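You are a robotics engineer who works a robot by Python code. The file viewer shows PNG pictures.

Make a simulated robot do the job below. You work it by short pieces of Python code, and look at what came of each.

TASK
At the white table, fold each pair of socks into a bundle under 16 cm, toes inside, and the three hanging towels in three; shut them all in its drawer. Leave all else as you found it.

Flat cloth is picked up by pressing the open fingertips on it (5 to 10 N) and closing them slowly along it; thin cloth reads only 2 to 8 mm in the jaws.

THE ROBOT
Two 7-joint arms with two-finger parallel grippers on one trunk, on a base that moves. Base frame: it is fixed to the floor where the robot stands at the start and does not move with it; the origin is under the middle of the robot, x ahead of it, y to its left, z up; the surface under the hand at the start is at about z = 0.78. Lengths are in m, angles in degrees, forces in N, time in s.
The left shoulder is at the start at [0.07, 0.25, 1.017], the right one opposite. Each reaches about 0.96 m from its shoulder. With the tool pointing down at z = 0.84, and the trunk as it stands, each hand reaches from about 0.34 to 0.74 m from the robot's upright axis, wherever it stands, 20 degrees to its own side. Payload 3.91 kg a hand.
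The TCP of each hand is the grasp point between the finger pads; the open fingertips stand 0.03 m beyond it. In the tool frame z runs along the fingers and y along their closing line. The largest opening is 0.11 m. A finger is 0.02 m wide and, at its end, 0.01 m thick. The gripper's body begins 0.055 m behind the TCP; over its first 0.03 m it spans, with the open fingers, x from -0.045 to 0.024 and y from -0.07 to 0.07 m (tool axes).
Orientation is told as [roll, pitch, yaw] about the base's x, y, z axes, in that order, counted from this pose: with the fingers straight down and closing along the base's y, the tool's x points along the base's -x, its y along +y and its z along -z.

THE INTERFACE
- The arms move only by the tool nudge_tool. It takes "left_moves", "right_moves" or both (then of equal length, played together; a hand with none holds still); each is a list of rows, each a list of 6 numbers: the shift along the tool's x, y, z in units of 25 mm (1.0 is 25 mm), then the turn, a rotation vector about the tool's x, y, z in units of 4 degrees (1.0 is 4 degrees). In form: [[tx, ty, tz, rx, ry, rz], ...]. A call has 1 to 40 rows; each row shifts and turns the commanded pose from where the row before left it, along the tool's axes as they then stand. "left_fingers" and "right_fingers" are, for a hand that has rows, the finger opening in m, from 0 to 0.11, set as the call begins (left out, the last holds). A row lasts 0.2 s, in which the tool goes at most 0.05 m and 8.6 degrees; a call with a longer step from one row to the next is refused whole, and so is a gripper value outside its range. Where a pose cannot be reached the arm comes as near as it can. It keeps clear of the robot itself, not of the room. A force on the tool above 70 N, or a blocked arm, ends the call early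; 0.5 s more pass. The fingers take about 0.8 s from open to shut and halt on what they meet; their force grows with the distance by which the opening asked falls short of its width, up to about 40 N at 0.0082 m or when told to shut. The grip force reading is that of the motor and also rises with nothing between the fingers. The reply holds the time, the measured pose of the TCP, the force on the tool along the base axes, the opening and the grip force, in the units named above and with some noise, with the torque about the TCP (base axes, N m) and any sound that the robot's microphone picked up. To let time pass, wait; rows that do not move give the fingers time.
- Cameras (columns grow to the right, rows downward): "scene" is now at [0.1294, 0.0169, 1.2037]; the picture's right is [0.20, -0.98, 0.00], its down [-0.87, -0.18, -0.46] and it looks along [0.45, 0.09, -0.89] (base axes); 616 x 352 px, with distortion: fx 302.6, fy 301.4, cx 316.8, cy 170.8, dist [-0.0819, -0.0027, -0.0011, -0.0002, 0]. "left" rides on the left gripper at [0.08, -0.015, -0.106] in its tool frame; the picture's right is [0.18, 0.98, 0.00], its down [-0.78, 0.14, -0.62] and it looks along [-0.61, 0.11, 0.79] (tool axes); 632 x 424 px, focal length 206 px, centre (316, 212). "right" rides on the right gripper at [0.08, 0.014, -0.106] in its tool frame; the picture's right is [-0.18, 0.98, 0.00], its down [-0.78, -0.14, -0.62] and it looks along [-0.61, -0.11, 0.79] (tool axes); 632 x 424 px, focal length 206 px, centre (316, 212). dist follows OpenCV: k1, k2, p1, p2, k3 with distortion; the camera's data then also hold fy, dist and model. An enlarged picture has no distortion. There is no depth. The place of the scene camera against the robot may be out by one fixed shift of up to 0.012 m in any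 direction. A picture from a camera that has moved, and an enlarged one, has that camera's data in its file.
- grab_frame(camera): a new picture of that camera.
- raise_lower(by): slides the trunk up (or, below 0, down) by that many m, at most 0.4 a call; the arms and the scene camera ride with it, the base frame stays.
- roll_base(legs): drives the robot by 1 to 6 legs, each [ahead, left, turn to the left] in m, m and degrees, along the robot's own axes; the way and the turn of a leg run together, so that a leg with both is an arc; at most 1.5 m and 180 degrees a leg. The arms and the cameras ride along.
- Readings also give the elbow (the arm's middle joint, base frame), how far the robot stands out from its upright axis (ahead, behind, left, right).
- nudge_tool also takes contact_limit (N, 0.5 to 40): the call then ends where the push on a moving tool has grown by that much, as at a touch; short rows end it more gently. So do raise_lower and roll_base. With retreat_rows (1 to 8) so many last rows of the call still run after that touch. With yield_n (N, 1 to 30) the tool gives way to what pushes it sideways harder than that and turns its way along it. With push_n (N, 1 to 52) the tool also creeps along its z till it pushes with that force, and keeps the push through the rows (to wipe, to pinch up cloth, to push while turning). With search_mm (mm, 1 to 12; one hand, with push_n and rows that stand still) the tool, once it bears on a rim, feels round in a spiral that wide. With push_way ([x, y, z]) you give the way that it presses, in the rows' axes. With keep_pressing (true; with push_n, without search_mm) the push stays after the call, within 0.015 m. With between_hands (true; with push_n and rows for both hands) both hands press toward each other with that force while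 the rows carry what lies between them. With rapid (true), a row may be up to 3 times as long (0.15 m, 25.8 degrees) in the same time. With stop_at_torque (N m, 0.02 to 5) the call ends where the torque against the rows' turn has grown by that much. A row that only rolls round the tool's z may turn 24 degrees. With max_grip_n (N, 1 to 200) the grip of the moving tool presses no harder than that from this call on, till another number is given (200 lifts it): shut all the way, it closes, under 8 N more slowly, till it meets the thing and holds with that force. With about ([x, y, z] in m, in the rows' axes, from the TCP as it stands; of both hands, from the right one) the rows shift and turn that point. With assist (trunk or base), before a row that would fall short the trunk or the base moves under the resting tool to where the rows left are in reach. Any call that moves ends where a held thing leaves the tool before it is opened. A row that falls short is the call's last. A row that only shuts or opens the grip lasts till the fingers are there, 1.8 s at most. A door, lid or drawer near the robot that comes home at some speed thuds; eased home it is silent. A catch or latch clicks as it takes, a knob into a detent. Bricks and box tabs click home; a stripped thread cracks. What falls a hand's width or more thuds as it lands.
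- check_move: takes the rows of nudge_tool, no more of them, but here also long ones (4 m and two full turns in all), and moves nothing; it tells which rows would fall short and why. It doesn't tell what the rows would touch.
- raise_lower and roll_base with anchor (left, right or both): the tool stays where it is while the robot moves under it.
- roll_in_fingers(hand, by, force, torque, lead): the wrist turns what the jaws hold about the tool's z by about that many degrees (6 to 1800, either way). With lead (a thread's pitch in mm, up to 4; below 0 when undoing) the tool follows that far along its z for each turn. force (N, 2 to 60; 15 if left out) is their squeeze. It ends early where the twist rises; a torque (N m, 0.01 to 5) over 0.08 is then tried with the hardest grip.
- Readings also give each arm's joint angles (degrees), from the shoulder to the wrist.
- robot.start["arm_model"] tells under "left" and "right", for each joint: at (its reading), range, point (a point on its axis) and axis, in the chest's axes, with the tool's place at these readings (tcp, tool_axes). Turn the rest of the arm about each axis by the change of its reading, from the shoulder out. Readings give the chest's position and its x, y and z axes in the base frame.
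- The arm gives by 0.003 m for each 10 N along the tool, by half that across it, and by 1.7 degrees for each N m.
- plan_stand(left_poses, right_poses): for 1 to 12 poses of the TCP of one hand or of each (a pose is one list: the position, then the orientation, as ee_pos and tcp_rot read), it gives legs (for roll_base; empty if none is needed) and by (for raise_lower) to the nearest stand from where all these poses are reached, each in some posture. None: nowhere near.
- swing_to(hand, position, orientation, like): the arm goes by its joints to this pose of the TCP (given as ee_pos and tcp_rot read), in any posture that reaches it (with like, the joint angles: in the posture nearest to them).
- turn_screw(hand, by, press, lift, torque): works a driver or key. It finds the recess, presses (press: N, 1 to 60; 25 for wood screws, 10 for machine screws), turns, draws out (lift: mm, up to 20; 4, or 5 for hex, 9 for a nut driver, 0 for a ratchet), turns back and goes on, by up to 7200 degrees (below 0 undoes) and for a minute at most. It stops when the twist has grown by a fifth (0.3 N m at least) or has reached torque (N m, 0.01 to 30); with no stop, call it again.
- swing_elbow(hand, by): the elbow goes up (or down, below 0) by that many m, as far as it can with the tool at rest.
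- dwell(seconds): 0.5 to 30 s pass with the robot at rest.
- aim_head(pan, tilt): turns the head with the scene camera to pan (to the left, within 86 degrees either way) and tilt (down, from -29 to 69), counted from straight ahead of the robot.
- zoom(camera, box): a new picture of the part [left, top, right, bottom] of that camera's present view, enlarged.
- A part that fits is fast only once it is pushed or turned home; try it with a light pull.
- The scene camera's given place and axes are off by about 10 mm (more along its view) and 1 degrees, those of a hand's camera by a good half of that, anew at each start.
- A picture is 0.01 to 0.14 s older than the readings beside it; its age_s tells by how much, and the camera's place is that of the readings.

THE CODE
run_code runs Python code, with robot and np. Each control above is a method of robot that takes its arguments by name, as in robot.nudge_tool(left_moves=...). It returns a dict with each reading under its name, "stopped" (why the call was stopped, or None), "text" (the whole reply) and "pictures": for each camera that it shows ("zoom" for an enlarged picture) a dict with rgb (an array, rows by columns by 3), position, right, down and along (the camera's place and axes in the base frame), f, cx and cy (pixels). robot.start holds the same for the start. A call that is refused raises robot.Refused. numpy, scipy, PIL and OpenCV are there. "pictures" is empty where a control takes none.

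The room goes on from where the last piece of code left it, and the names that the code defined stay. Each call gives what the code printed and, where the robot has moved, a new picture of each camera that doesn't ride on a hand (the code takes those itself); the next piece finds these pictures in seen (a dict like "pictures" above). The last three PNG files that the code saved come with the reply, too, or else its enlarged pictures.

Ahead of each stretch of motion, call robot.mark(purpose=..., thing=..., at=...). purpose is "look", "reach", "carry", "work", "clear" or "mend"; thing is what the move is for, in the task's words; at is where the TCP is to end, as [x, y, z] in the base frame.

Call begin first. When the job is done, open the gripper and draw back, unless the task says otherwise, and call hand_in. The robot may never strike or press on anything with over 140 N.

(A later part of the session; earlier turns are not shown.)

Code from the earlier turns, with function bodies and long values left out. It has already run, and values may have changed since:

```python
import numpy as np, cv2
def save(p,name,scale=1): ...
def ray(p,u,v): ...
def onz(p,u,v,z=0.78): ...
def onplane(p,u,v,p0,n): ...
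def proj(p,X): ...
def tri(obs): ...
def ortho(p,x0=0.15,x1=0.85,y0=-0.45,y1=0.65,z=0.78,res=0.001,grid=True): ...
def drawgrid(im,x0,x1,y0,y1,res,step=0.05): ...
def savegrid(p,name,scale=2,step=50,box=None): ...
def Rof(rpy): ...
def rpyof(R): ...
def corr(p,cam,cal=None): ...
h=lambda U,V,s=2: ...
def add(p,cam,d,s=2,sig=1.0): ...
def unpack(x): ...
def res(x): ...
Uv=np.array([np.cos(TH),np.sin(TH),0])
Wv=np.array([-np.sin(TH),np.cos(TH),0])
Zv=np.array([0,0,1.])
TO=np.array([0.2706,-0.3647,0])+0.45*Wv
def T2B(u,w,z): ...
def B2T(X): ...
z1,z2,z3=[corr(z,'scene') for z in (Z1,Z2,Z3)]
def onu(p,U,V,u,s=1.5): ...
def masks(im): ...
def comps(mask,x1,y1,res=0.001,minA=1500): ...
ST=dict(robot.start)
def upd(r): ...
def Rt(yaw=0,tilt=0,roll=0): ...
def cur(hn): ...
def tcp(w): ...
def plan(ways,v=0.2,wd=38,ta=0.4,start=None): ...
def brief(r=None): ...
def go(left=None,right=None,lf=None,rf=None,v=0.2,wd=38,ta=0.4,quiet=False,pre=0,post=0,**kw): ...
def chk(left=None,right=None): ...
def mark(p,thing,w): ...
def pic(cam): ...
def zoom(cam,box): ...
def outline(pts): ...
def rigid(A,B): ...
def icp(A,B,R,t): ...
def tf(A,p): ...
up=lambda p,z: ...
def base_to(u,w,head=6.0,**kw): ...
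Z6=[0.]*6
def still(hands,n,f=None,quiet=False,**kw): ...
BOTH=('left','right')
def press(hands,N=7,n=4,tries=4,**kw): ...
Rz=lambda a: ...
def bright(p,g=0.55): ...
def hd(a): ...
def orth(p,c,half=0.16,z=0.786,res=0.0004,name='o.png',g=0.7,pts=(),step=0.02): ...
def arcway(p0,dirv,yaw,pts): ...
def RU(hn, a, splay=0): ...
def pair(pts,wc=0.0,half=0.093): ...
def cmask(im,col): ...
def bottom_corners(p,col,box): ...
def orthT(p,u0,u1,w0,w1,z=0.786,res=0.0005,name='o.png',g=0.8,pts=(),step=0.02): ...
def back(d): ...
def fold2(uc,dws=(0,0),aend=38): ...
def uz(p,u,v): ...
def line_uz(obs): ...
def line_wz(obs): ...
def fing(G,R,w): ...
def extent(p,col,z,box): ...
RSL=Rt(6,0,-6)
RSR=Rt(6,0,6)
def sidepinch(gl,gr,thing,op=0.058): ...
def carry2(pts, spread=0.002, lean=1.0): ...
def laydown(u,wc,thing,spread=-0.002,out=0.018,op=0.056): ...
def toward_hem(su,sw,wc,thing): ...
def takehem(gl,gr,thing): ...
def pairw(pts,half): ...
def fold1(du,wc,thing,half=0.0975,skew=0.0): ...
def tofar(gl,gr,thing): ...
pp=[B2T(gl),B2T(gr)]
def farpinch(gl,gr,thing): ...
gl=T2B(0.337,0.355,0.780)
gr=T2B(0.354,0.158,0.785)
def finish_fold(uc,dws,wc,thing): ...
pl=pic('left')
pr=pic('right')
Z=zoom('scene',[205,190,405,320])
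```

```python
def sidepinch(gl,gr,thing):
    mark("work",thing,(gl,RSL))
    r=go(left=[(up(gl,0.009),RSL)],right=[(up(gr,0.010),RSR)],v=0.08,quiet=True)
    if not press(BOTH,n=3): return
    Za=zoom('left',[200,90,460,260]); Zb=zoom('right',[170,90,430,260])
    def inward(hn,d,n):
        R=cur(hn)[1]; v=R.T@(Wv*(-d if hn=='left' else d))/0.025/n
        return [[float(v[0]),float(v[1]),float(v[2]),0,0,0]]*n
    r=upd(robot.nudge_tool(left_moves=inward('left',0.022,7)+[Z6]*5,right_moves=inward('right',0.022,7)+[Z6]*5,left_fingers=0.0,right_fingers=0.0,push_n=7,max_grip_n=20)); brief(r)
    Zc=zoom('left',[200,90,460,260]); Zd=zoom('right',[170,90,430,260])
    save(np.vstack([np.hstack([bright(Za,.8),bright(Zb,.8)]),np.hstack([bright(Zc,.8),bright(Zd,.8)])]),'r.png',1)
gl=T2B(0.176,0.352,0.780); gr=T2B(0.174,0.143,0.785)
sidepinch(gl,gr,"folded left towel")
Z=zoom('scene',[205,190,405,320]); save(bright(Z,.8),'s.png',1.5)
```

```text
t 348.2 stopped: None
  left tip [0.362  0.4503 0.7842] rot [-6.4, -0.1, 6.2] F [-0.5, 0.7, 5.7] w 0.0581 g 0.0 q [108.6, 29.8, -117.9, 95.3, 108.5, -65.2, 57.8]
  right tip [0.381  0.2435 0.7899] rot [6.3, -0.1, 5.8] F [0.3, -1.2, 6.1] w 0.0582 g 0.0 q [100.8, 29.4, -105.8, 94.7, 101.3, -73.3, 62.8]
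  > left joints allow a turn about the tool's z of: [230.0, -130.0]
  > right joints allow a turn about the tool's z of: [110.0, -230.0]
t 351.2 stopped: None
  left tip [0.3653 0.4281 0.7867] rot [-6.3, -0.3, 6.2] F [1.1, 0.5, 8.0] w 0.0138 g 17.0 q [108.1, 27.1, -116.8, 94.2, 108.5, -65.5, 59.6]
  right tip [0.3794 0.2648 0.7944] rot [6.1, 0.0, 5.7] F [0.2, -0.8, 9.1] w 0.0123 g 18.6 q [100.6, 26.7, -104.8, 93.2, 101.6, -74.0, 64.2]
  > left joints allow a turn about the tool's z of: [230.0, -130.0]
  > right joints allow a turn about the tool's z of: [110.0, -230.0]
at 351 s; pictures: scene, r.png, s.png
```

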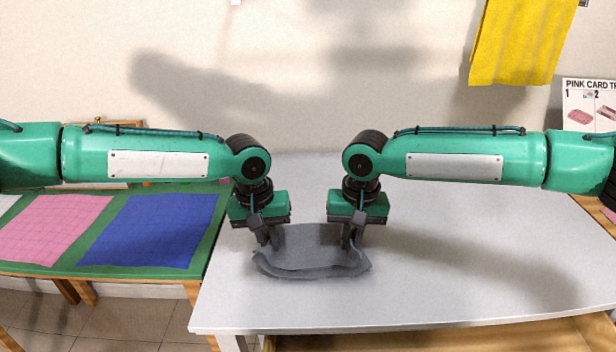

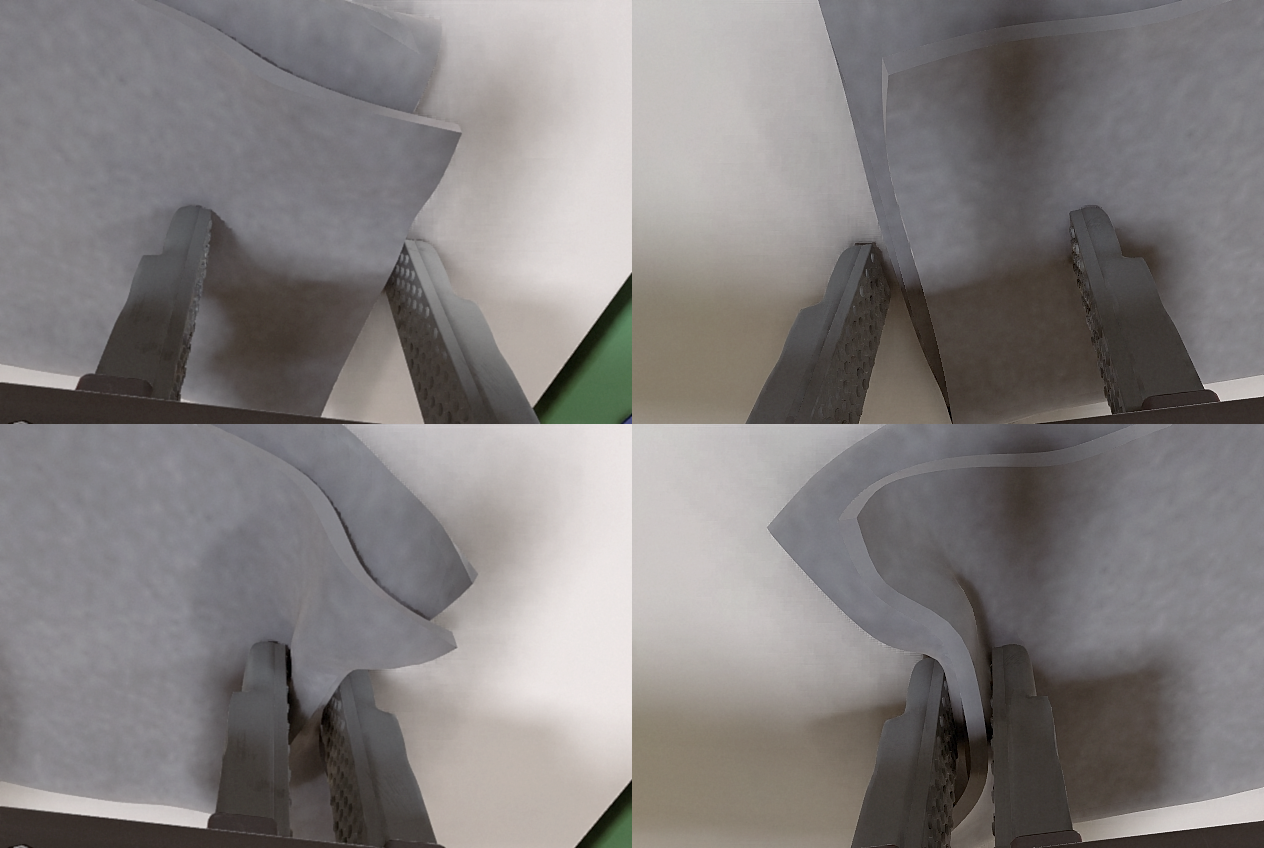

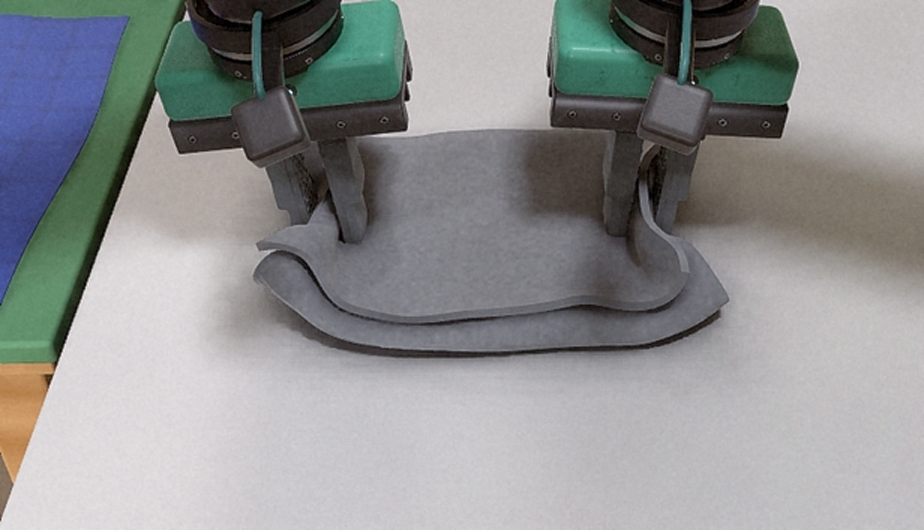

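```python
_,m_=carry2([]); print(m_)
W_,_=carry2([(m_[0]-0.006,m_[1],0.815,6),(m_[0]-0.07,m_[1]-0.03,0.84,6),(-0.055,0.16,0.84,6),(-0.098,0.143,0.79,5),(-0.094,0.142,0.735,4),(-0.076,0.142,0.705,4)],0.0015)
rr_=chk(**W_)
if 'every row is in reach' in rr_['text']:
    mark("carry","folded left towel",(T2B(-0.073,0.225,0.665),RSL))
    upd(robot.aim_head(pan=-8,tilt=55))
    r=go(**W_,v=0.13,ta=0.6)
    Zc=zoom('left',[60,20,560,320]); Zd=zoom('right',[70,20,570,320])
    save(np.hstack([bright(Zc,.8),bright(Zd,.8)]),'r.png',1)
    PS=pic('scene'); save(PS,'s.png',2)
```

```text
[0.1755 0.2466 0.7905]
right hand would fall short: row 10 (row 10: joint 4 at its end (1 is at the shoulder); short by 0.02 m and 0.0 degrees; another posture of the arm reaches the last pose; with assist the robot looks for a place from which the rows are in reach)
at 351 s; pictures: scene
```

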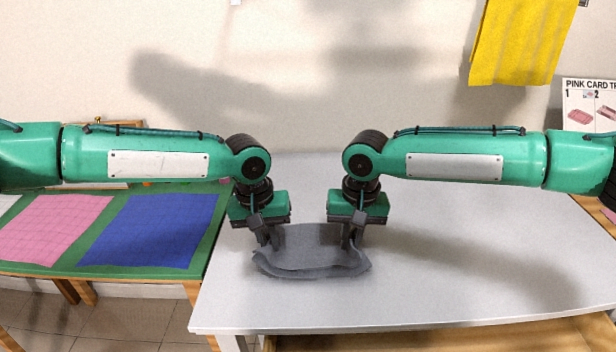

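```python
def into_drawer(wc,thing,su=-0.485):
    _,m_=carry2([])
    mark("carry",thing,(T2B(-0.073,wc+0.083,0.665),RSL))
    W_,_=carry2([(m_[0]-0.006,m_[1],0.815,6),(m_[0]-0.05,m_[1],0.84,6)],0.0015)
    r=go(**W_,v=0.12,quiet=True)
    if r['stopped']: return
    bx,by,bh=ST['robot x, y, heading']; b=B2T([bx,by,0])
    r=base_to(su,b[1]+wc-m_[1])
    if r['stopped']: return
    upd(robot.aim_head(pan=0,tilt=55))
    _,m_=carry2([]); print(m_)
    W_,_=carry2([(-0.055,wc,0.84,6),(-0.098,wc,0.79,5),(-0.094,wc,0.735,4),(-0.076,wc,0.705,4)],0.0)
    if 'every row is in reach' in chk(**W_)['text']:
        r=go(**W_,v=0.13,ta=0.6)
    Zc=zoom('left',[60,20,560,320]); Zd=zoom('right',[70,20,570,320])
    save(np.hstack([bright(Zc,.8),bright(Zd,.8)]),'r.png',1)
    PS=pic('scene'); save(PS,'s.png',2)
into_drawer(0.142,"folded left towel")
```

```text
base [-0.4838  0.1279] 6.0 None
[0.076  0.1384 0.8364]
every row is in reach
t 359.1 stopped: None
  left tip [0.126  0.2982 0.7036] rot [-4.4, 0.2, 6.0] F [-0.1, -3.0, -0.4] w 0.0102 g 18.9 q [108.2, 29.7, -126.0, 128.2, 85.9, -55.1, 94.9]
  right tip [0.14   0.1338 0.7071] rot [4.4, 0.0, 5.8] F [-0.2, 2.4, -0.2] w 0.0111 g 17.3 q [98.2, 29.3, -113.7, 126.6, 83.2, -65.6, 97.2]
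  > left joints allow a turn about the tool's z of: [260.0, -80.0]
  > right joints allow a turn about the tool's z of: [80.0, -270.0]
at 359 s; pictures: scene, r.png, s.png
```

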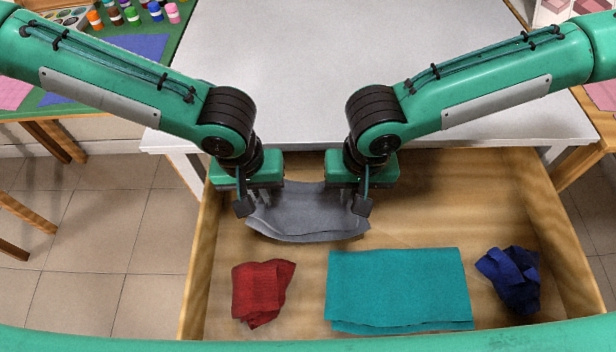

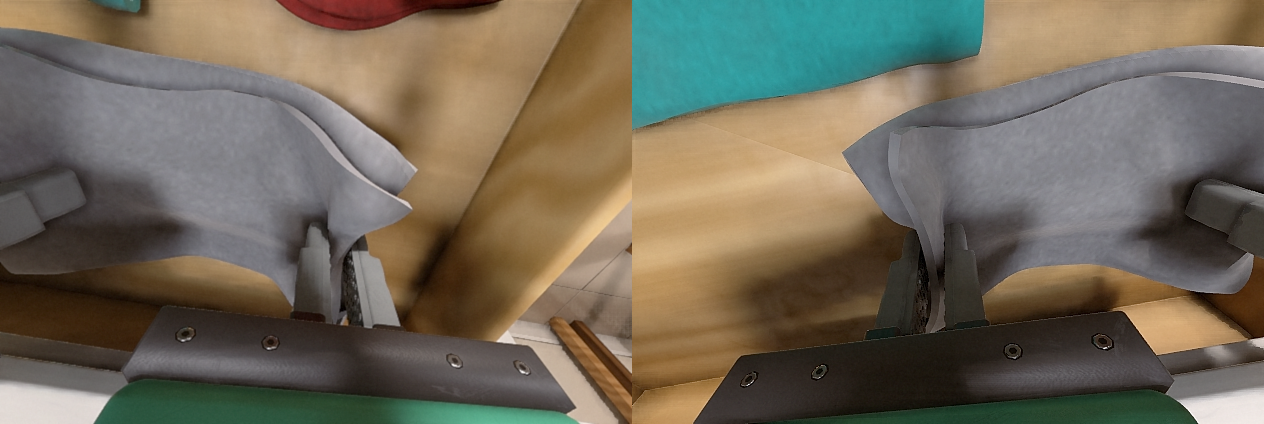

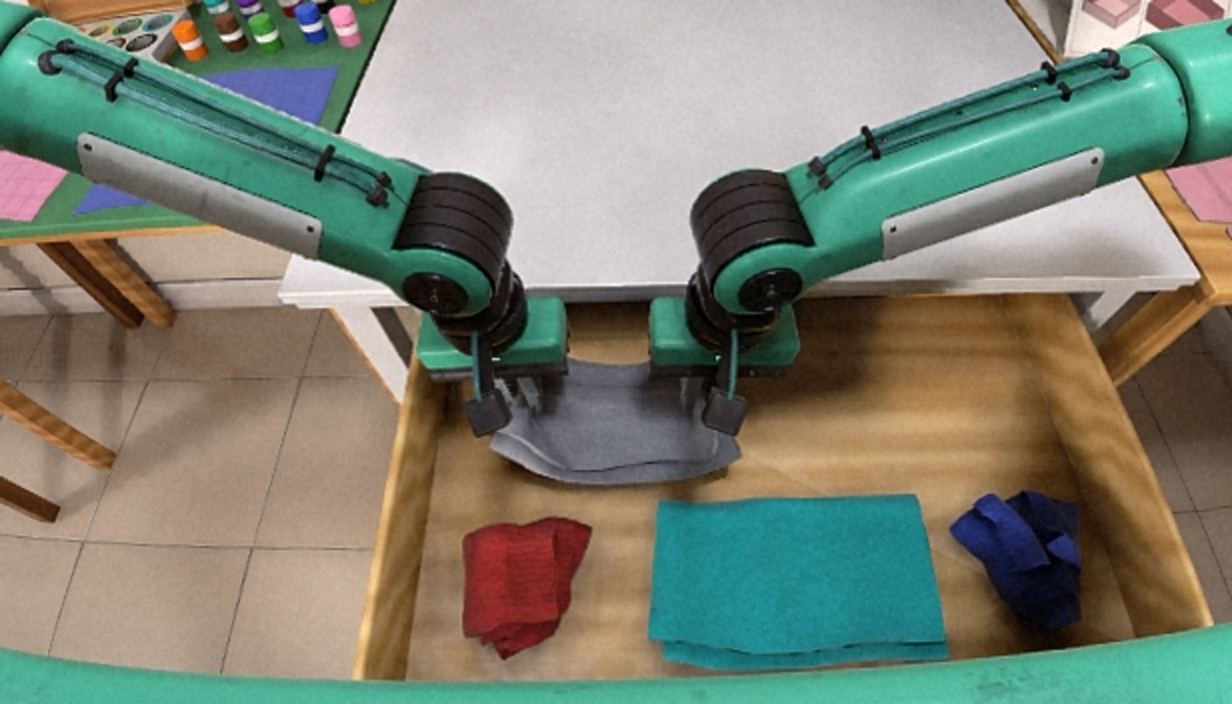

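```python
def laydown(u,wc,thing,spread=-0.001,out=0.018,op=0.056):
    W_,_=carry2([(u,wc,0.667,3)],spread)
    r=go(**W_,v=0.07)
    if r['stopped']: return
    mark("clear",thing,(up(cur('left')[0],0.1),cur('left')[1]))
    c={hn:cur(hn) for hn in BOTH}
    r=go(left=[(c['left'][0]+out*Wv+0.005*Zv,c['left'][1])],right=[(c['right'][0]-out*Wv+0.005*Zv,c['right'][1])],lf=op,rf=op,v=0.04,ta=0.2,pre=1,post=1,quiet=True)
    c={hn:cur(hn) for hn in BOTH}
    r=go(left=[(c['left'][0]+0.10*Zv,Rt(6))],right=[(c['right'][0]+0.10*Zv,Rt(6))],v=0.14)
    Zc=zoom('left',[60,40,500,320]); Zd=zoom('right',[130,40,570,320])
    save(np.hstack([bright(Zc,.8),bright(Zd,.8)]),'r.png',1)
laydown(-0.073,0.142,"folded left towel")
PS=pic('scene'); save(PS,'s.png',2)
```

```text
t 360.8 stopped: None
  left tip [0.1295 0.2984 0.6659] rot [-2.9, 0.0, 6.0] F [-0.2, -0.9, 4.4] w 0.0102 g 18.4 q [103.0, 27.7, -127.4, 125.4, 80.4, -55.1, 97.0]
  right tip [0.1425 0.1348 0.6699] rot [2.7, 0.0, 6.1] F [0.3, 1.7, 3.9] w 0.011 g 16.7 q [94.4, 27.1, -116.4, 123.8, 78.7, -65.0, 97.8]
  > left joints allow a turn about the tool's z of: [270.0, -80.0]
  > right joints allow a turn about the tool's z of: [80.0, -270.0]
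t 370.3 stopped: None
  left tip [0.128  0.3164 0.7691] rot [0.1, -0.1, 6.0] F [-0.4, -0.6, -0.4] w 0.0564 g 0.0 q [114.2, 32.6, -120.5, 129.5, 95.5, -64.7, 90.5]
  right tip [0.1451 0.1166 0.7736] rot [-0.2, -0.3, 6.2] F [-0.4, 0.2, 0.0] w 0.0563 g 0.1 q [105.4, 30.6, -109.5, 127.9, 93.1, -73.2, 94.2]
  > left joints allow a turn about the tool's z of: [260.0, -80.0]
  > right joints allow a turn about the tool's z of: [80.0, -260.0]
at 370 s; pictures: scene, r.png, s.png
```

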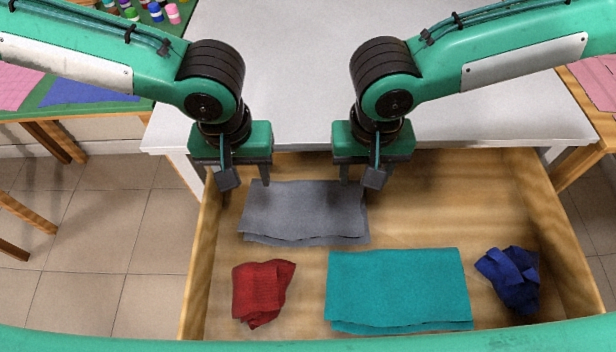

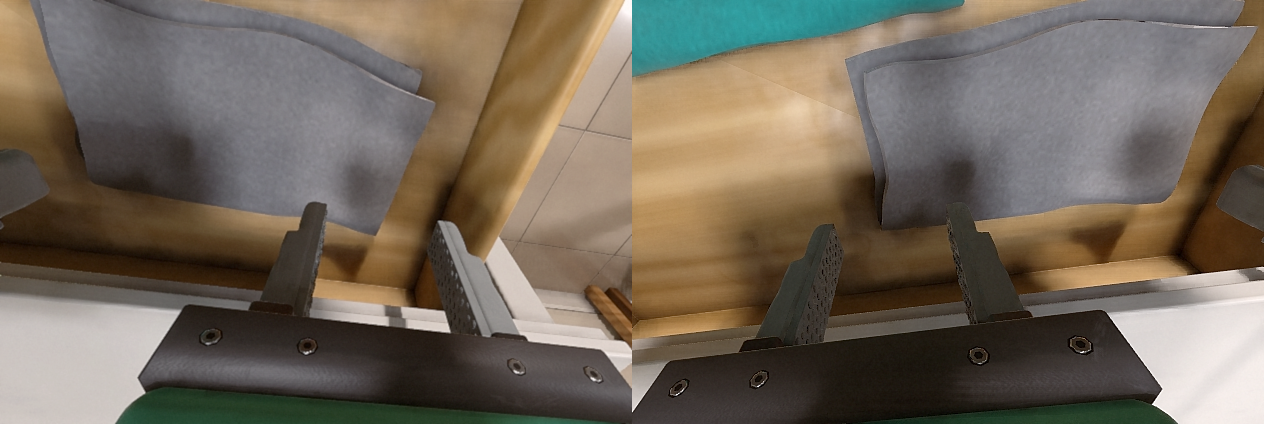

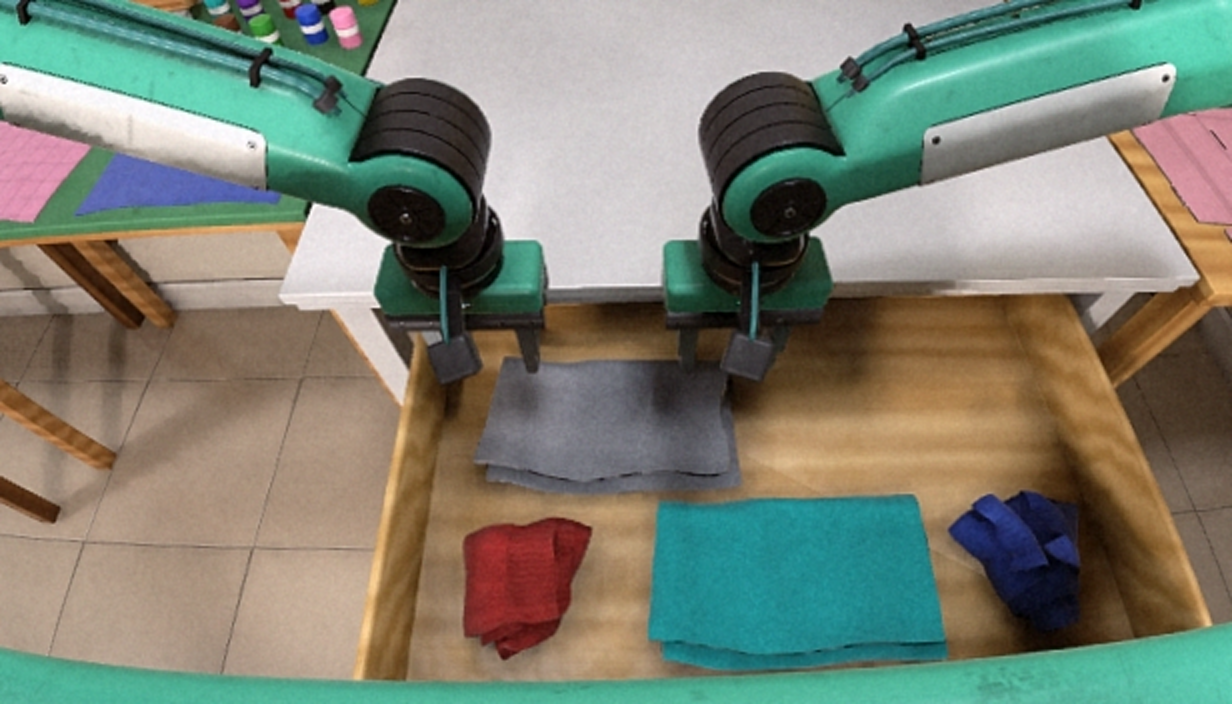

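```python
wl,wr=toward_hem(-0.43,-0.23,-0.285,"right towel")
# rise clear of the table's edge first
wl=[(up(cur('left')[0],0.045)+0.005*Uv,Rt(2))]+[(wl[0][0]+0.02*Zv,wl[0][1])]+wl[1:]
wr=[(up(cur('right')[0],0.045)+0.005*Uv,Rt(10))]+[(wr[0][0]+0.02*Zv,wr[0][1])]+wr[1:]
rr_=chk(wl,wr)
if 'every row is in reach' in rr_['text']:
    mark("reach","right towel",(T2B(0.485,-0.19,1.065),RU('left',128)))
    r=go(left=wl,right=wr,lf=0.07,rf=0.07,wd=40)
    if not r['stopped']:
        upd(robot.aim_head(pan=0,tilt=31))
        PSa=zoom('scene',[470,0,616,200])
        r=base_to(-0.43,-0.23); brief(r)
        ZT3=zoom('scene',[250,0,490,137]); save(ZT3,'z1.png',1.5)
        pl=pic('left');pr=pic('right'); save(pl,'l.png',1.5); save(pr,'r.png',1.5)
```

```text
every row is in reach
t 375.7 stopped: None
  left tip [0.5611 0.2853 0.999 ] rot [127.9, -0.1, -84.3] F [-0.5, -0.4, 0.2] w 0.0704 g 0.1 q [96.1, 9.6, -125.0, 72.3, -31.1, -85.7, 44.0]
  right tip [0.5808 0.0977 0.9993] rot [-127.7, -0.3, 95.7] F [2.3, 2.8, 0.4] w 0.0703 g 0.0 q [95.9, 22.6, -123.1, 78.9, -38.8, -82.5, 46.4]
  > left joints allow a turn about the tool's z of: [230.0, -140.0]
  > right joints allow a turn about the tool's z of: [140.0, -230.0]
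base [-0.432  -0.2269] 5.8 None
t 379.6 stopped: None
  left tip [ 0.6503 -0.0622  0.9987] rot [127.7, 0.0, -84.4] F [-0.4, -0.2, 0.3] w 0.0704 g 0.0 q [96.1, 9.6, -125.0, 72.3, -31.0, -85.7, 44.0]
  right tip [ 0.67   -0.2502  0.9986] rot [-127.6, -0.3, 95.6] F [2.5, 2.5, 0.7] w 0.0703 g 0.1 q [95.9, 22.7, -123.1, 78.9, -38.7, -82.4, 46.4]
at 380 s; pictures: scene, z1.png, l.png, r.png
```

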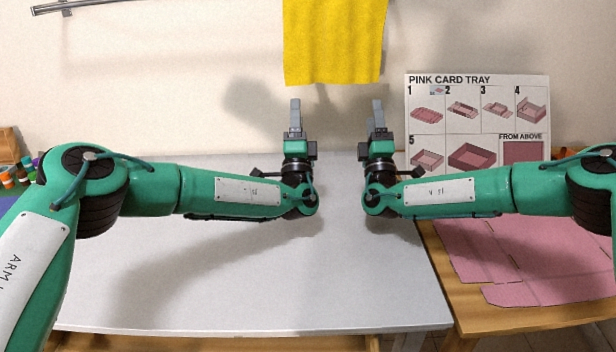

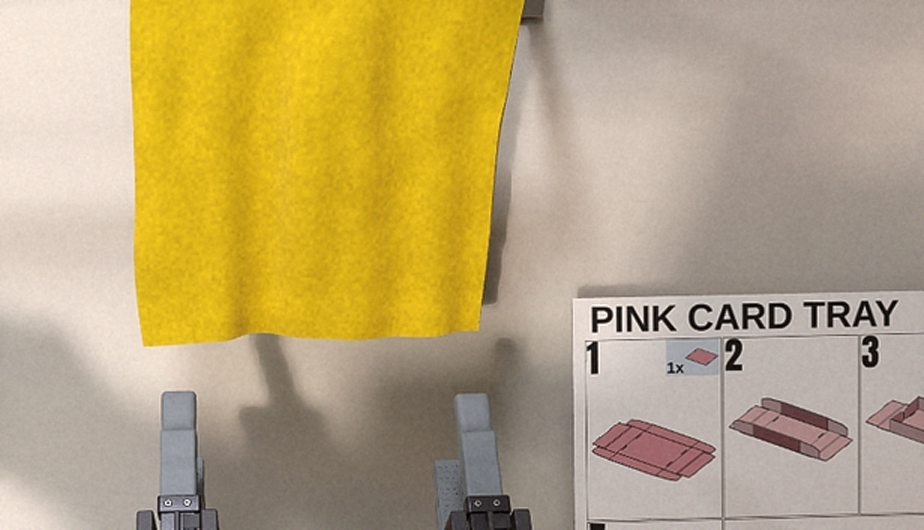

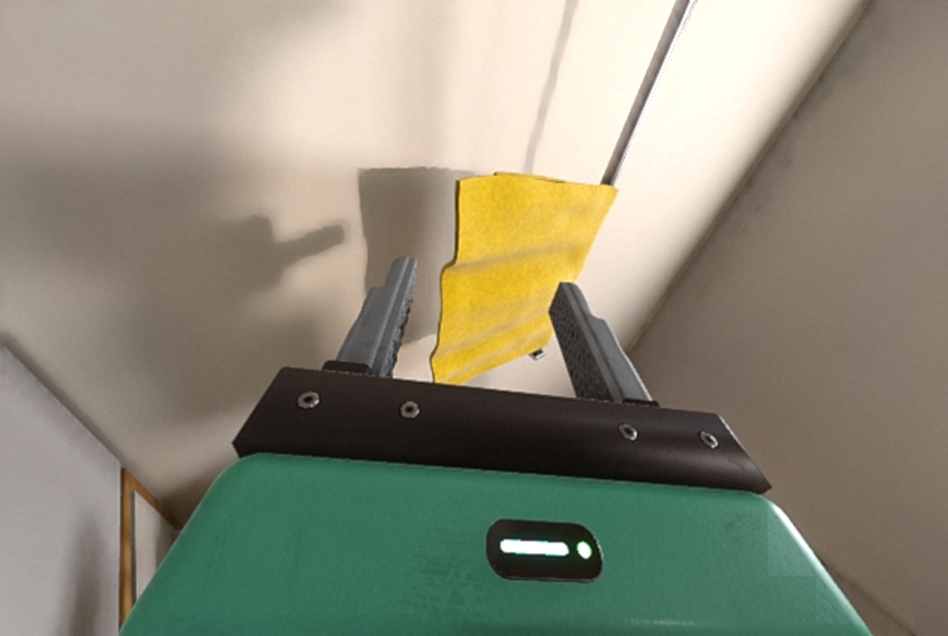

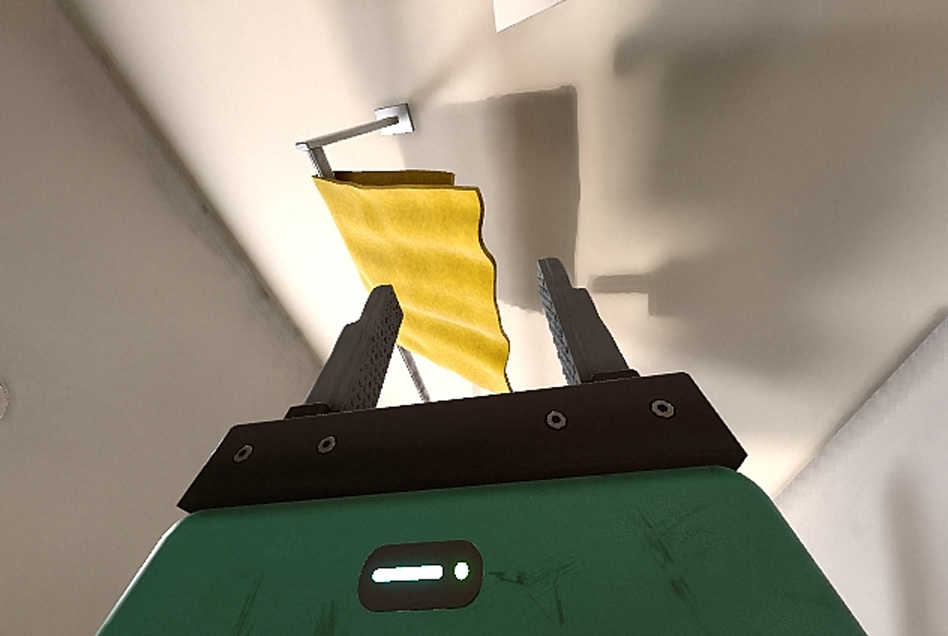

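```python
res_={}
for nm,obs in (('L',[(ZT3,143,346),(z3,138,491),(pl,458,181)]),('R',[(ZT3,479,330),(pr,477,188)]),('sign',[(ZT3,573,297),(pr,497,31),(z3,700,446)])):
    Xw,e=tri([(o[0],*h(o[1],o[2],1.5)) for o in obs]); res_[nm]=B2T(Xw); print(nm,B2T(Xw),np.round(e,4))
print(B2T(cur('left')[0]),B2T(cur('right')[0]),'cam',B2T(pr['position']))
for nm,p,qs in(('L',pl,[(458,181),(457,215),(456,245),(443,272)]),('R',pr,[(477,188),(483,205),(480,232),(492,260)])):
    print(nm,[B2T(onz(p,*h(*q,1.5),res_[nm][2])).round(3) for q in qs])
Z=zoom('scene',[350,90,470,220]); save(Z,'s.png',1.5)
gr=T2B(0.492,-0.378,1.07); R_=RU('right',128)
cam=tcp((gr,R_))+R_@np.array([0.08,0.014,-0.106]); print('cam at grip',B2T(cam))
```

```text
L [ 0.4848 -0.1645  1.033 ] [0.0011 0.0032 0.0032]
R [ 0.482  -0.4005  1.0416] [0.0033 0.0033]
sign [ 0.5099 -0.4847  1.0495] [0.0157 0.0143 0.0249]
[ 0.4093 -0.1888  0.9987] [ 0.4091 -0.3778  0.9986] cam [ 0.3162 -0.4578  0.9047]
L [array([ 0.485, -0.161,  1.033]), array([ 0.481, -0.183,  1.033]), array([ 0.477, -0.203,  1.033]), array([ 0.489, -0.232,  1.033])]
R [array([ 0.48 , -0.404,  1.042]), array([ 0.483, -0.392,  1.042]), array([ 0.475, -0.376,  1.042]), array([ 0.483, -0.349,  1.042])]
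cam at grip [ 0.3934 -0.458   0.9752]
at 380 s; pictures: s.png
```

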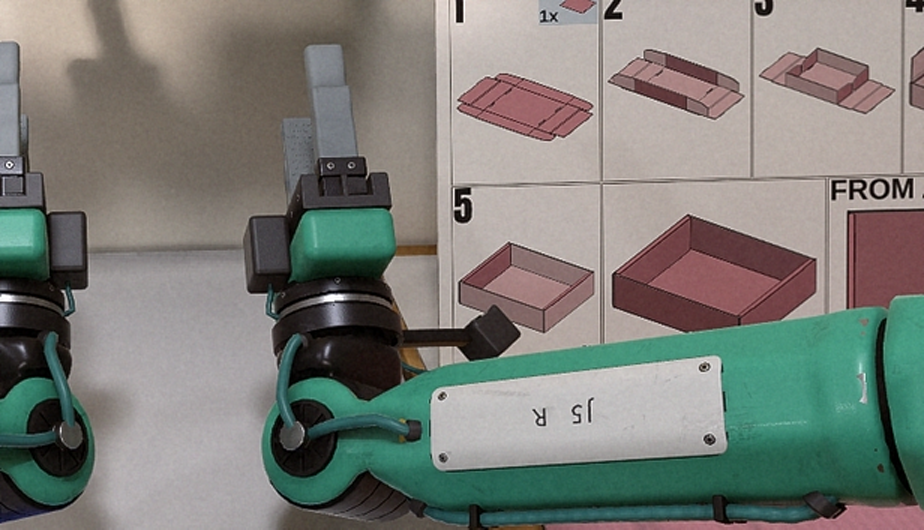

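```python
Xw,e=tri([(ZT3,*h(573,297,1.5)),(pr,*h(497,31,1.5))]); print(B2T(Xw),e)
gl=T2B(0.485,-0.186,1.061); gr=T2B(0.482,-0.379,1.069)
rr_=chk([(gl,RU('left',128))],[(gr,RU('right',128))])
if 'every row is in reach' in rr_['text'] and B2T(Xw)[0]>0.47: takehem(gl,gr,"right towel")
```

```text
[ 0.5335 -0.4785  1.0483] [np.float64(0.002600589725105458), np.float64(0.0026005897251053702)]
every row is in reach
t 386.4 stopped: None
  left tip [ 0.7247 -0.05    1.0621] rot [128.0, 0.1, -83.9] F [-0.3, -0.5, 0.0] w 0.0031 g 21.6 q [97.4, 4.7, -123.2, 54.1, -29.5, -71.5, 48.2]
  right tip [ 0.742  -0.2435  1.0696] rot [-127.9, -0.1, 96.1] F [2.5, 2.6, 0.8] w 0.0033 g 21.1 q [98.4, 17.7, -120.3, 62.9, -37.2, -69.0, 51.0]
  > left joints allow a turn about the tool's z of: [230.0, -140.0]
  > right joints allow a turn about the tool's z of: [130.0, -230.0]
at 387 s; pictures: scene, r.png
```

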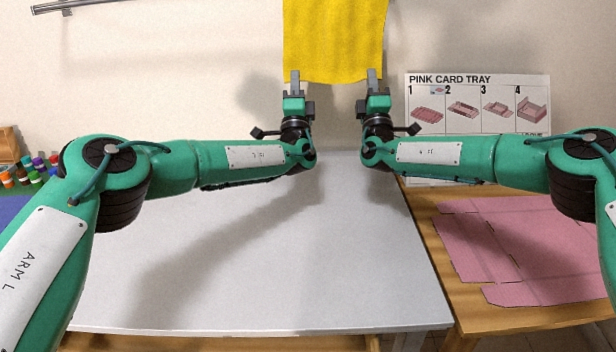

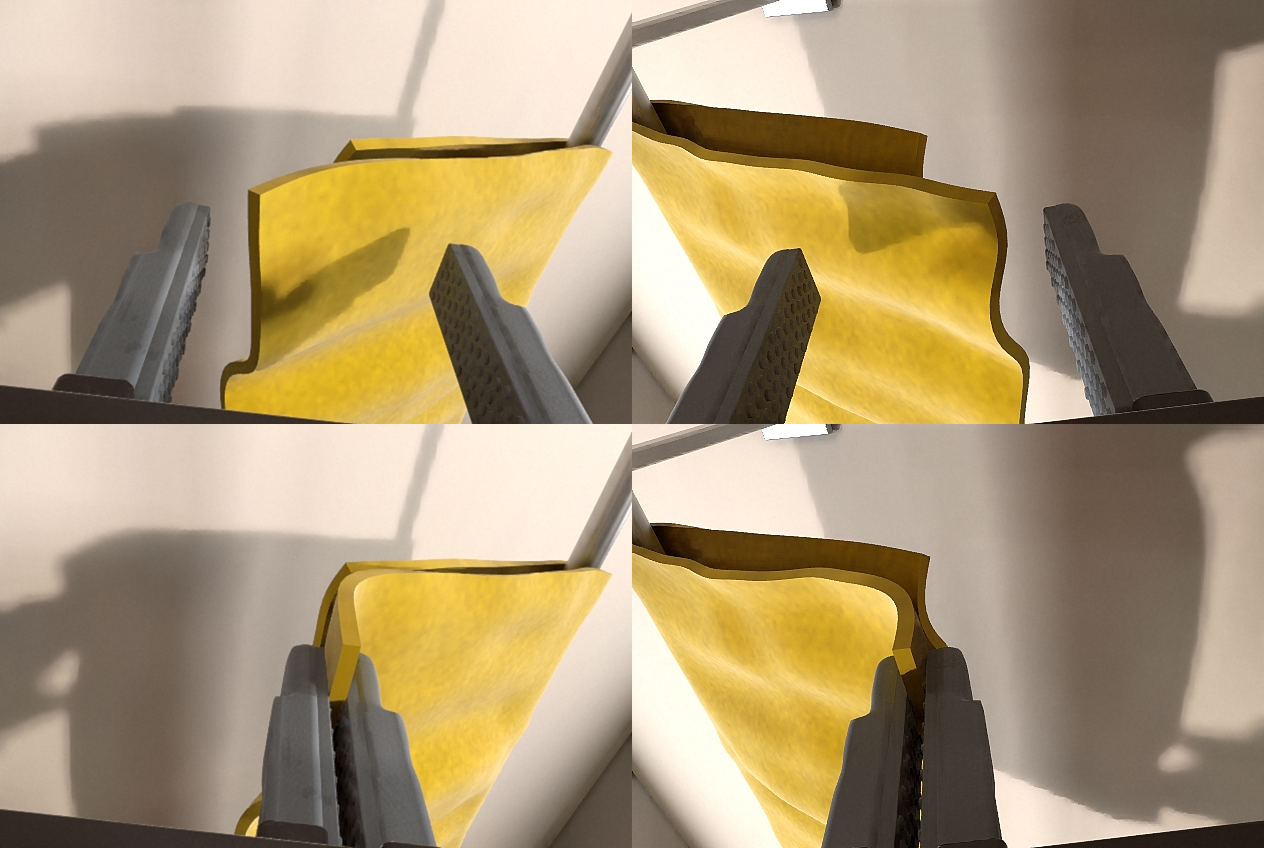

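```python
W_=pairw([(0.44,-0.2825,1.086,122),(0.36,-0.28,1.12,108),(0.26,-0.271,1.19,85),(0.15,-0.256,1.26,62)],0.098)
W_['left'][0]=(T2B(0.442,-0.185,1.082),RU('left',122)); W_['right'][0]=(T2B(0.438,-0.38,1.088),RU('right',122))
rr_=chk(**W_)
mark("carry","right towel",W_['left'][-1])
r=go(**W_,v=0.14,wd=30)
upd(robot.dwell(seconds=3))
PS=pic('scene'); save(PS,'s.png',2)
```

```text
every row is in reach
t 390.3 stopped: None
  left tip [ 0.3886 -0.0574  1.2593] rot [62.0, -0.3, -84.4] F [-0.2, -0.7, -0.4] w 0.003 g 20.7 q [141.4, 29.0, -94.0, 105.1, 78.4, -83.4, -12.7]
  right tip [ 0.4089 -0.252   1.2602] rot [-62.3, -0.1, 96.1] F [1.7, 2.5, 0.4] w 0.0032 g 20.8 q [148.7, 35.2, -103.2, 108.2, 82.1, -76.1, -15.9]
  > left joints allow a turn about the tool's z of: [160.0, -200.0]
  > right joints allow a turn about the tool's z of: [190.0, -150.0]
at 394 s; pictures: scene, s.png
```

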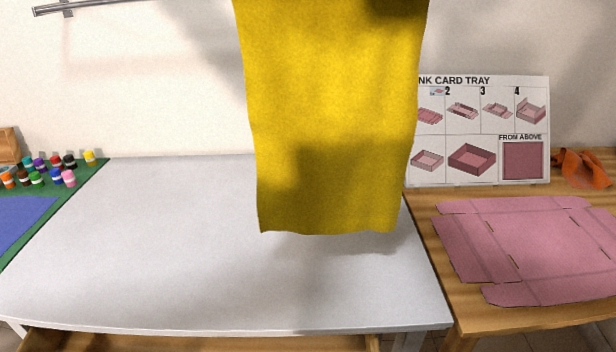

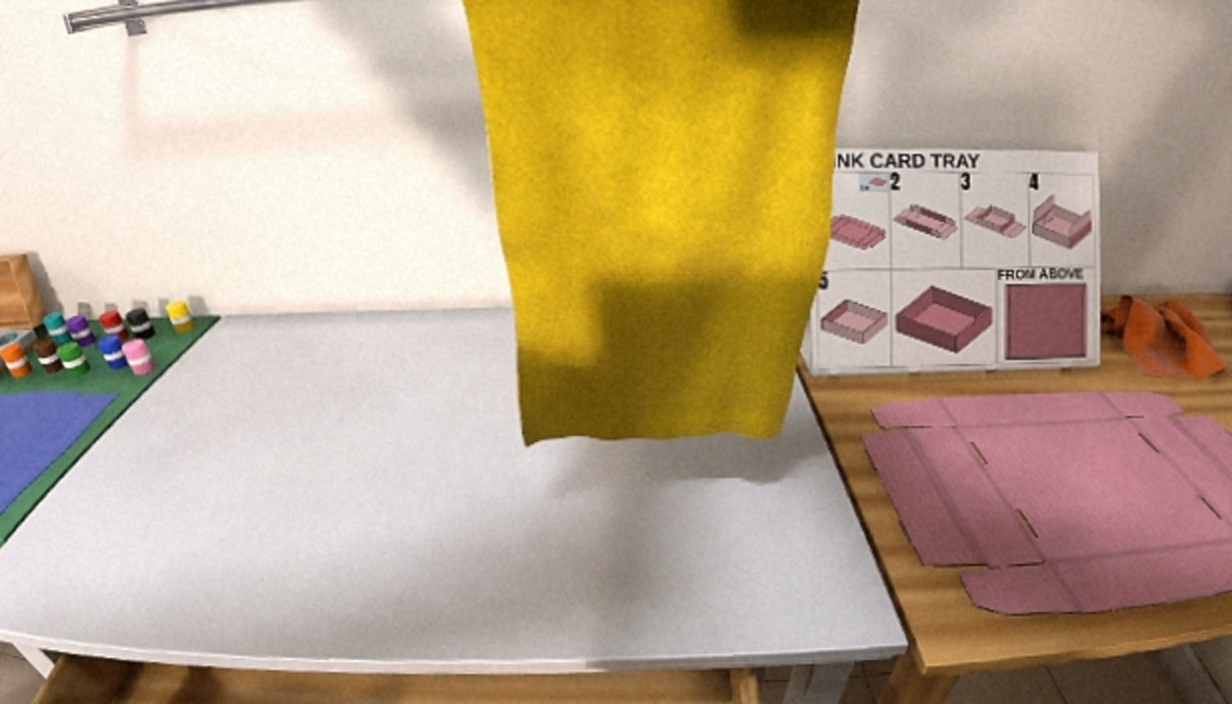

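```python
W_=pairw([(0.30,-0.24,1.245,52),(0.37,-0.234,1.215,44),(0.35,-0.234,1.18,38),(0.21,-0.234,1.045,18),(0.082,-0.234,0.93,2)],0.098)
chk(**W_)
r=go(**W_,v=0.13,wd=30,ta=0.8)
pl=pic('left');pr=pic('right'); save(np.hstack([bright(pl,.8),bright(pr,.8)]),'r.png',1)
save(np.hstack([orthT(p,0.0,0.42,-0.40,-0.06,name=None,res=0.0007) for p in(pl,pr,zoom('scene',[225,160,415,290]))]),'o.png')
print(B2T(cur('left')[0]),B2T(cur('right')[0]))
def corners(p,col,box,z=0.787):
    u0,u1,w0,w1=box; res=0.001
    us=np.arange(u1,u0,-res); ws=np.arange(w1,w0,-res); Wg,Ug=np.meshgrid(ws,us)
    uv=proj(p,TO+Ug.reshape(-1,1)*Uv+Wg.reshape(-1,1)*Wv+z*Zv)
    im=cv2.remap(np.asarray(p['rgb']).astype(np.uint8),uv[:,0].reshape(Ug.shape).astype(np.float32),uv[:,1].reshape(Ug.shape).astype(np.float32),cv2.INTER_LINEAR)
    M=cmask(im,col); U_,W2=Ug[M],Wg[M]
    i=np.argmax(U_+W2); j=np.argmax(U_-W2); print('far-left',U_[i].round(3),W2[i].round(3),'far-right',U_[j].round(3),W2[j].round(3),'at u=.2',W2[abs(U_-.2)<.003].max().round(3),W2[abs(U_-.2)<.003].min().round(3))
corners(pl,'yellow',(0.15,0.45,-0.42,-0.05)); corners(pr,'yellow',(0.15,0.45,-0.42,-0.05))
```

```text
every row is in reach
t 402.5 stopped: None
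  left tip [ 0.3187 -0.0446  0.9298] rot [2.0, -0.2, -83.8] F [-0.2, -1.6, -0.4] w 0.003 g 20.6 q [114.3, 32.1, -98.1, 109.4, 108.8, -87.3, -14.0]
  right tip [ 0.3374 -0.2401  0.9306] rot [-1.8, 0.0, 95.8] F [0.1, 1.4, -0.2] w 0.0031 g 20.5 q [121.6, 32.5, -107.1, 110.1, 113.3, -81.7, -17.9]
  > left joints allow a turn about the tool's z of: [160.0, -210.0]
  > right joints allow a turn about the tool's z of: [210.0, -160.0]
[ 0.0812 -0.1367  0.9298] [ 0.0795 -0.3331  0.9306]
far-left 0.349 -0.097 far-right 0.378 -0.338 at u=.2 -0.113 -0.313
far-left 0.358 -0.098 far-right 0.385 -0.339 at u=.2 -0.138 -0.361
at 403 s; pictures: scene, r.png, o.png
```

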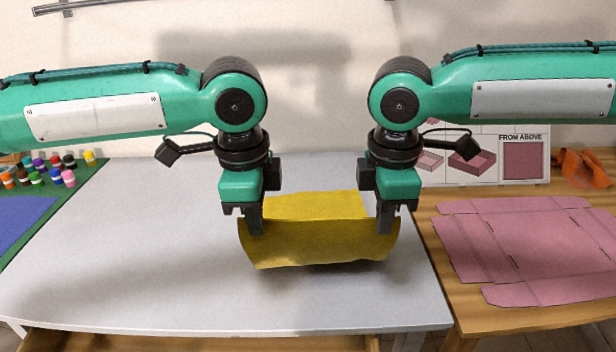

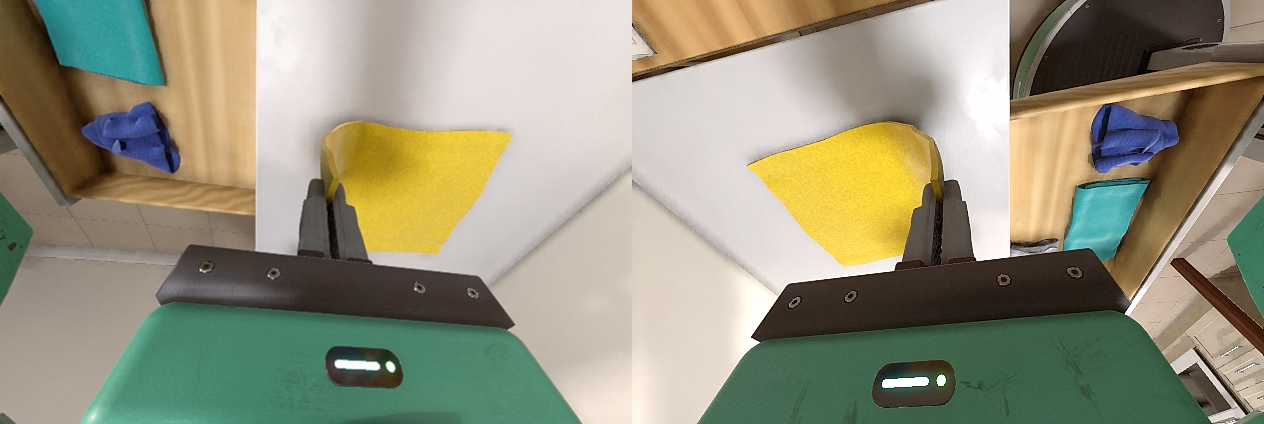

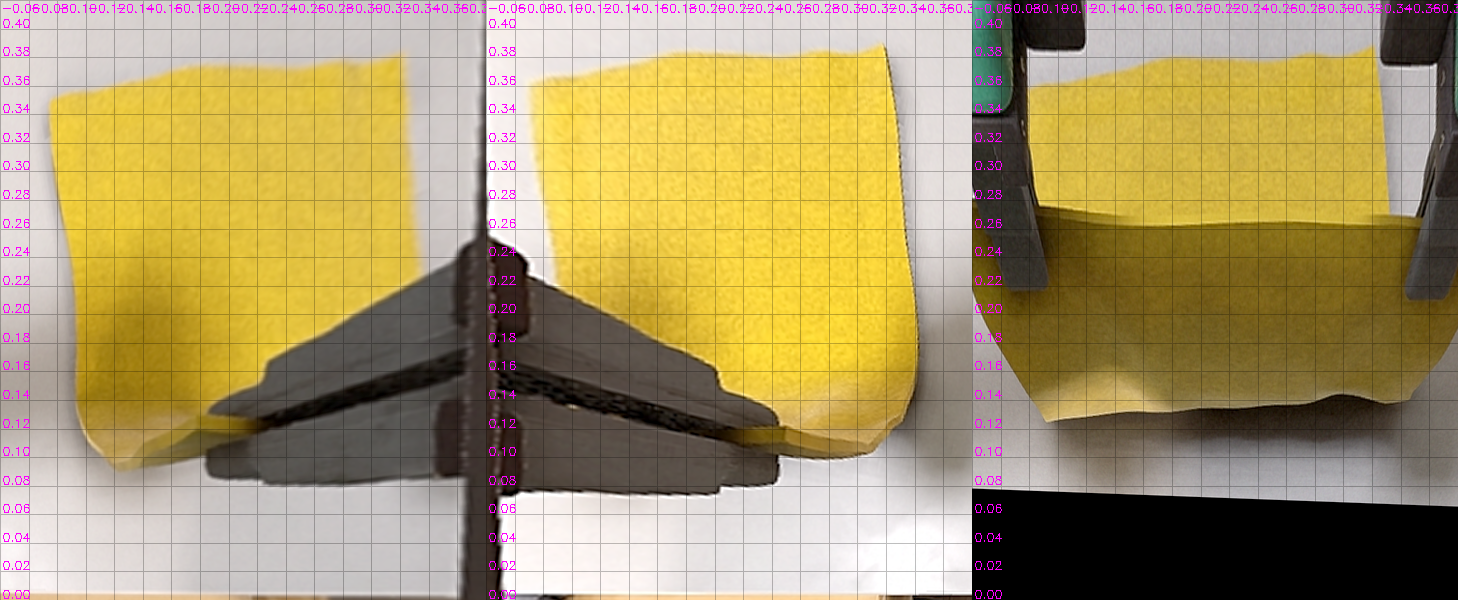

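```python
gl=T2B(0.357-0.019,-0.122,0.781); gr=T2B(0.384-0.019,-0.316,0.785)
if fold1(-0.001,-0.236,"right towel",skew=-0.008):
    tofar(gl,gr,"right towel")
Z=zoom('scene',[220,160,420,310]); pl=pic('left');pr=pic('right')
save(np.hstack([bright(pl,.8),bright(pr,.8)]),'r.png',1)
pp=[B2T(gl),B2T(gr)]
save(np.hstack([orthT(p,0.04,0.42,-0.40,-0.06,name=None,res=0.0007,z=0.787,pts=pp) for p in(pl,pr,Z)]),'o.png')
```

```text
every row is in reach
t 405.9 stopped: None
  left tip [ 0.4256 -0.0342  0.8037] rot [-35.7, 0.3, -83.9] F [-0.4, -0.7, 0.0] w 0.003 g 20.6 q [94.1, 13.7, -103.6, 57.9, 124.6, -107.5, -44.7]
  right tip [ 0.4619 -0.2275  0.8024] rot [36.2, 0.2, 96.2] F [-0.5, -0.4, -0.2] w 0.0031 g 21.1 q [96.3, 11.6, -110.6, 52.5, 128.8, -107.4, -51.1]
  > left joints allow a turn about the tool's z of: [130.0, -230.0]
  > right joints allow a turn about the tool's z of: [230.0, -120.0]
t 408.9 stopped: None
  left tip [ 0.573  -0.0034  0.8017] rot [-2.9, -0.2, -84.1] F [-0.6, -0.4, -0.1] w 0.02 g 0.1 q [97.2, 10.6, -106.3, 47.7, 107.1, -85.9, -54.7]
  right tip [ 0.6203 -0.194   0.8054] rot [3.1, 0.2, 95.7] F [0.0, 0.2, 0.2] w 0.0201 g 0.1 q [97.1, 1.1, -113.4, 30.9, 114.8, -87.1, -62.8]
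  > left joints allow a turn about the tool's z of: [110.0, -230.0]
  > right joints allow a turn about the tool's z of: [240.0, -110.0]
at 409 s; pictures: scene, r.png, o.png
```

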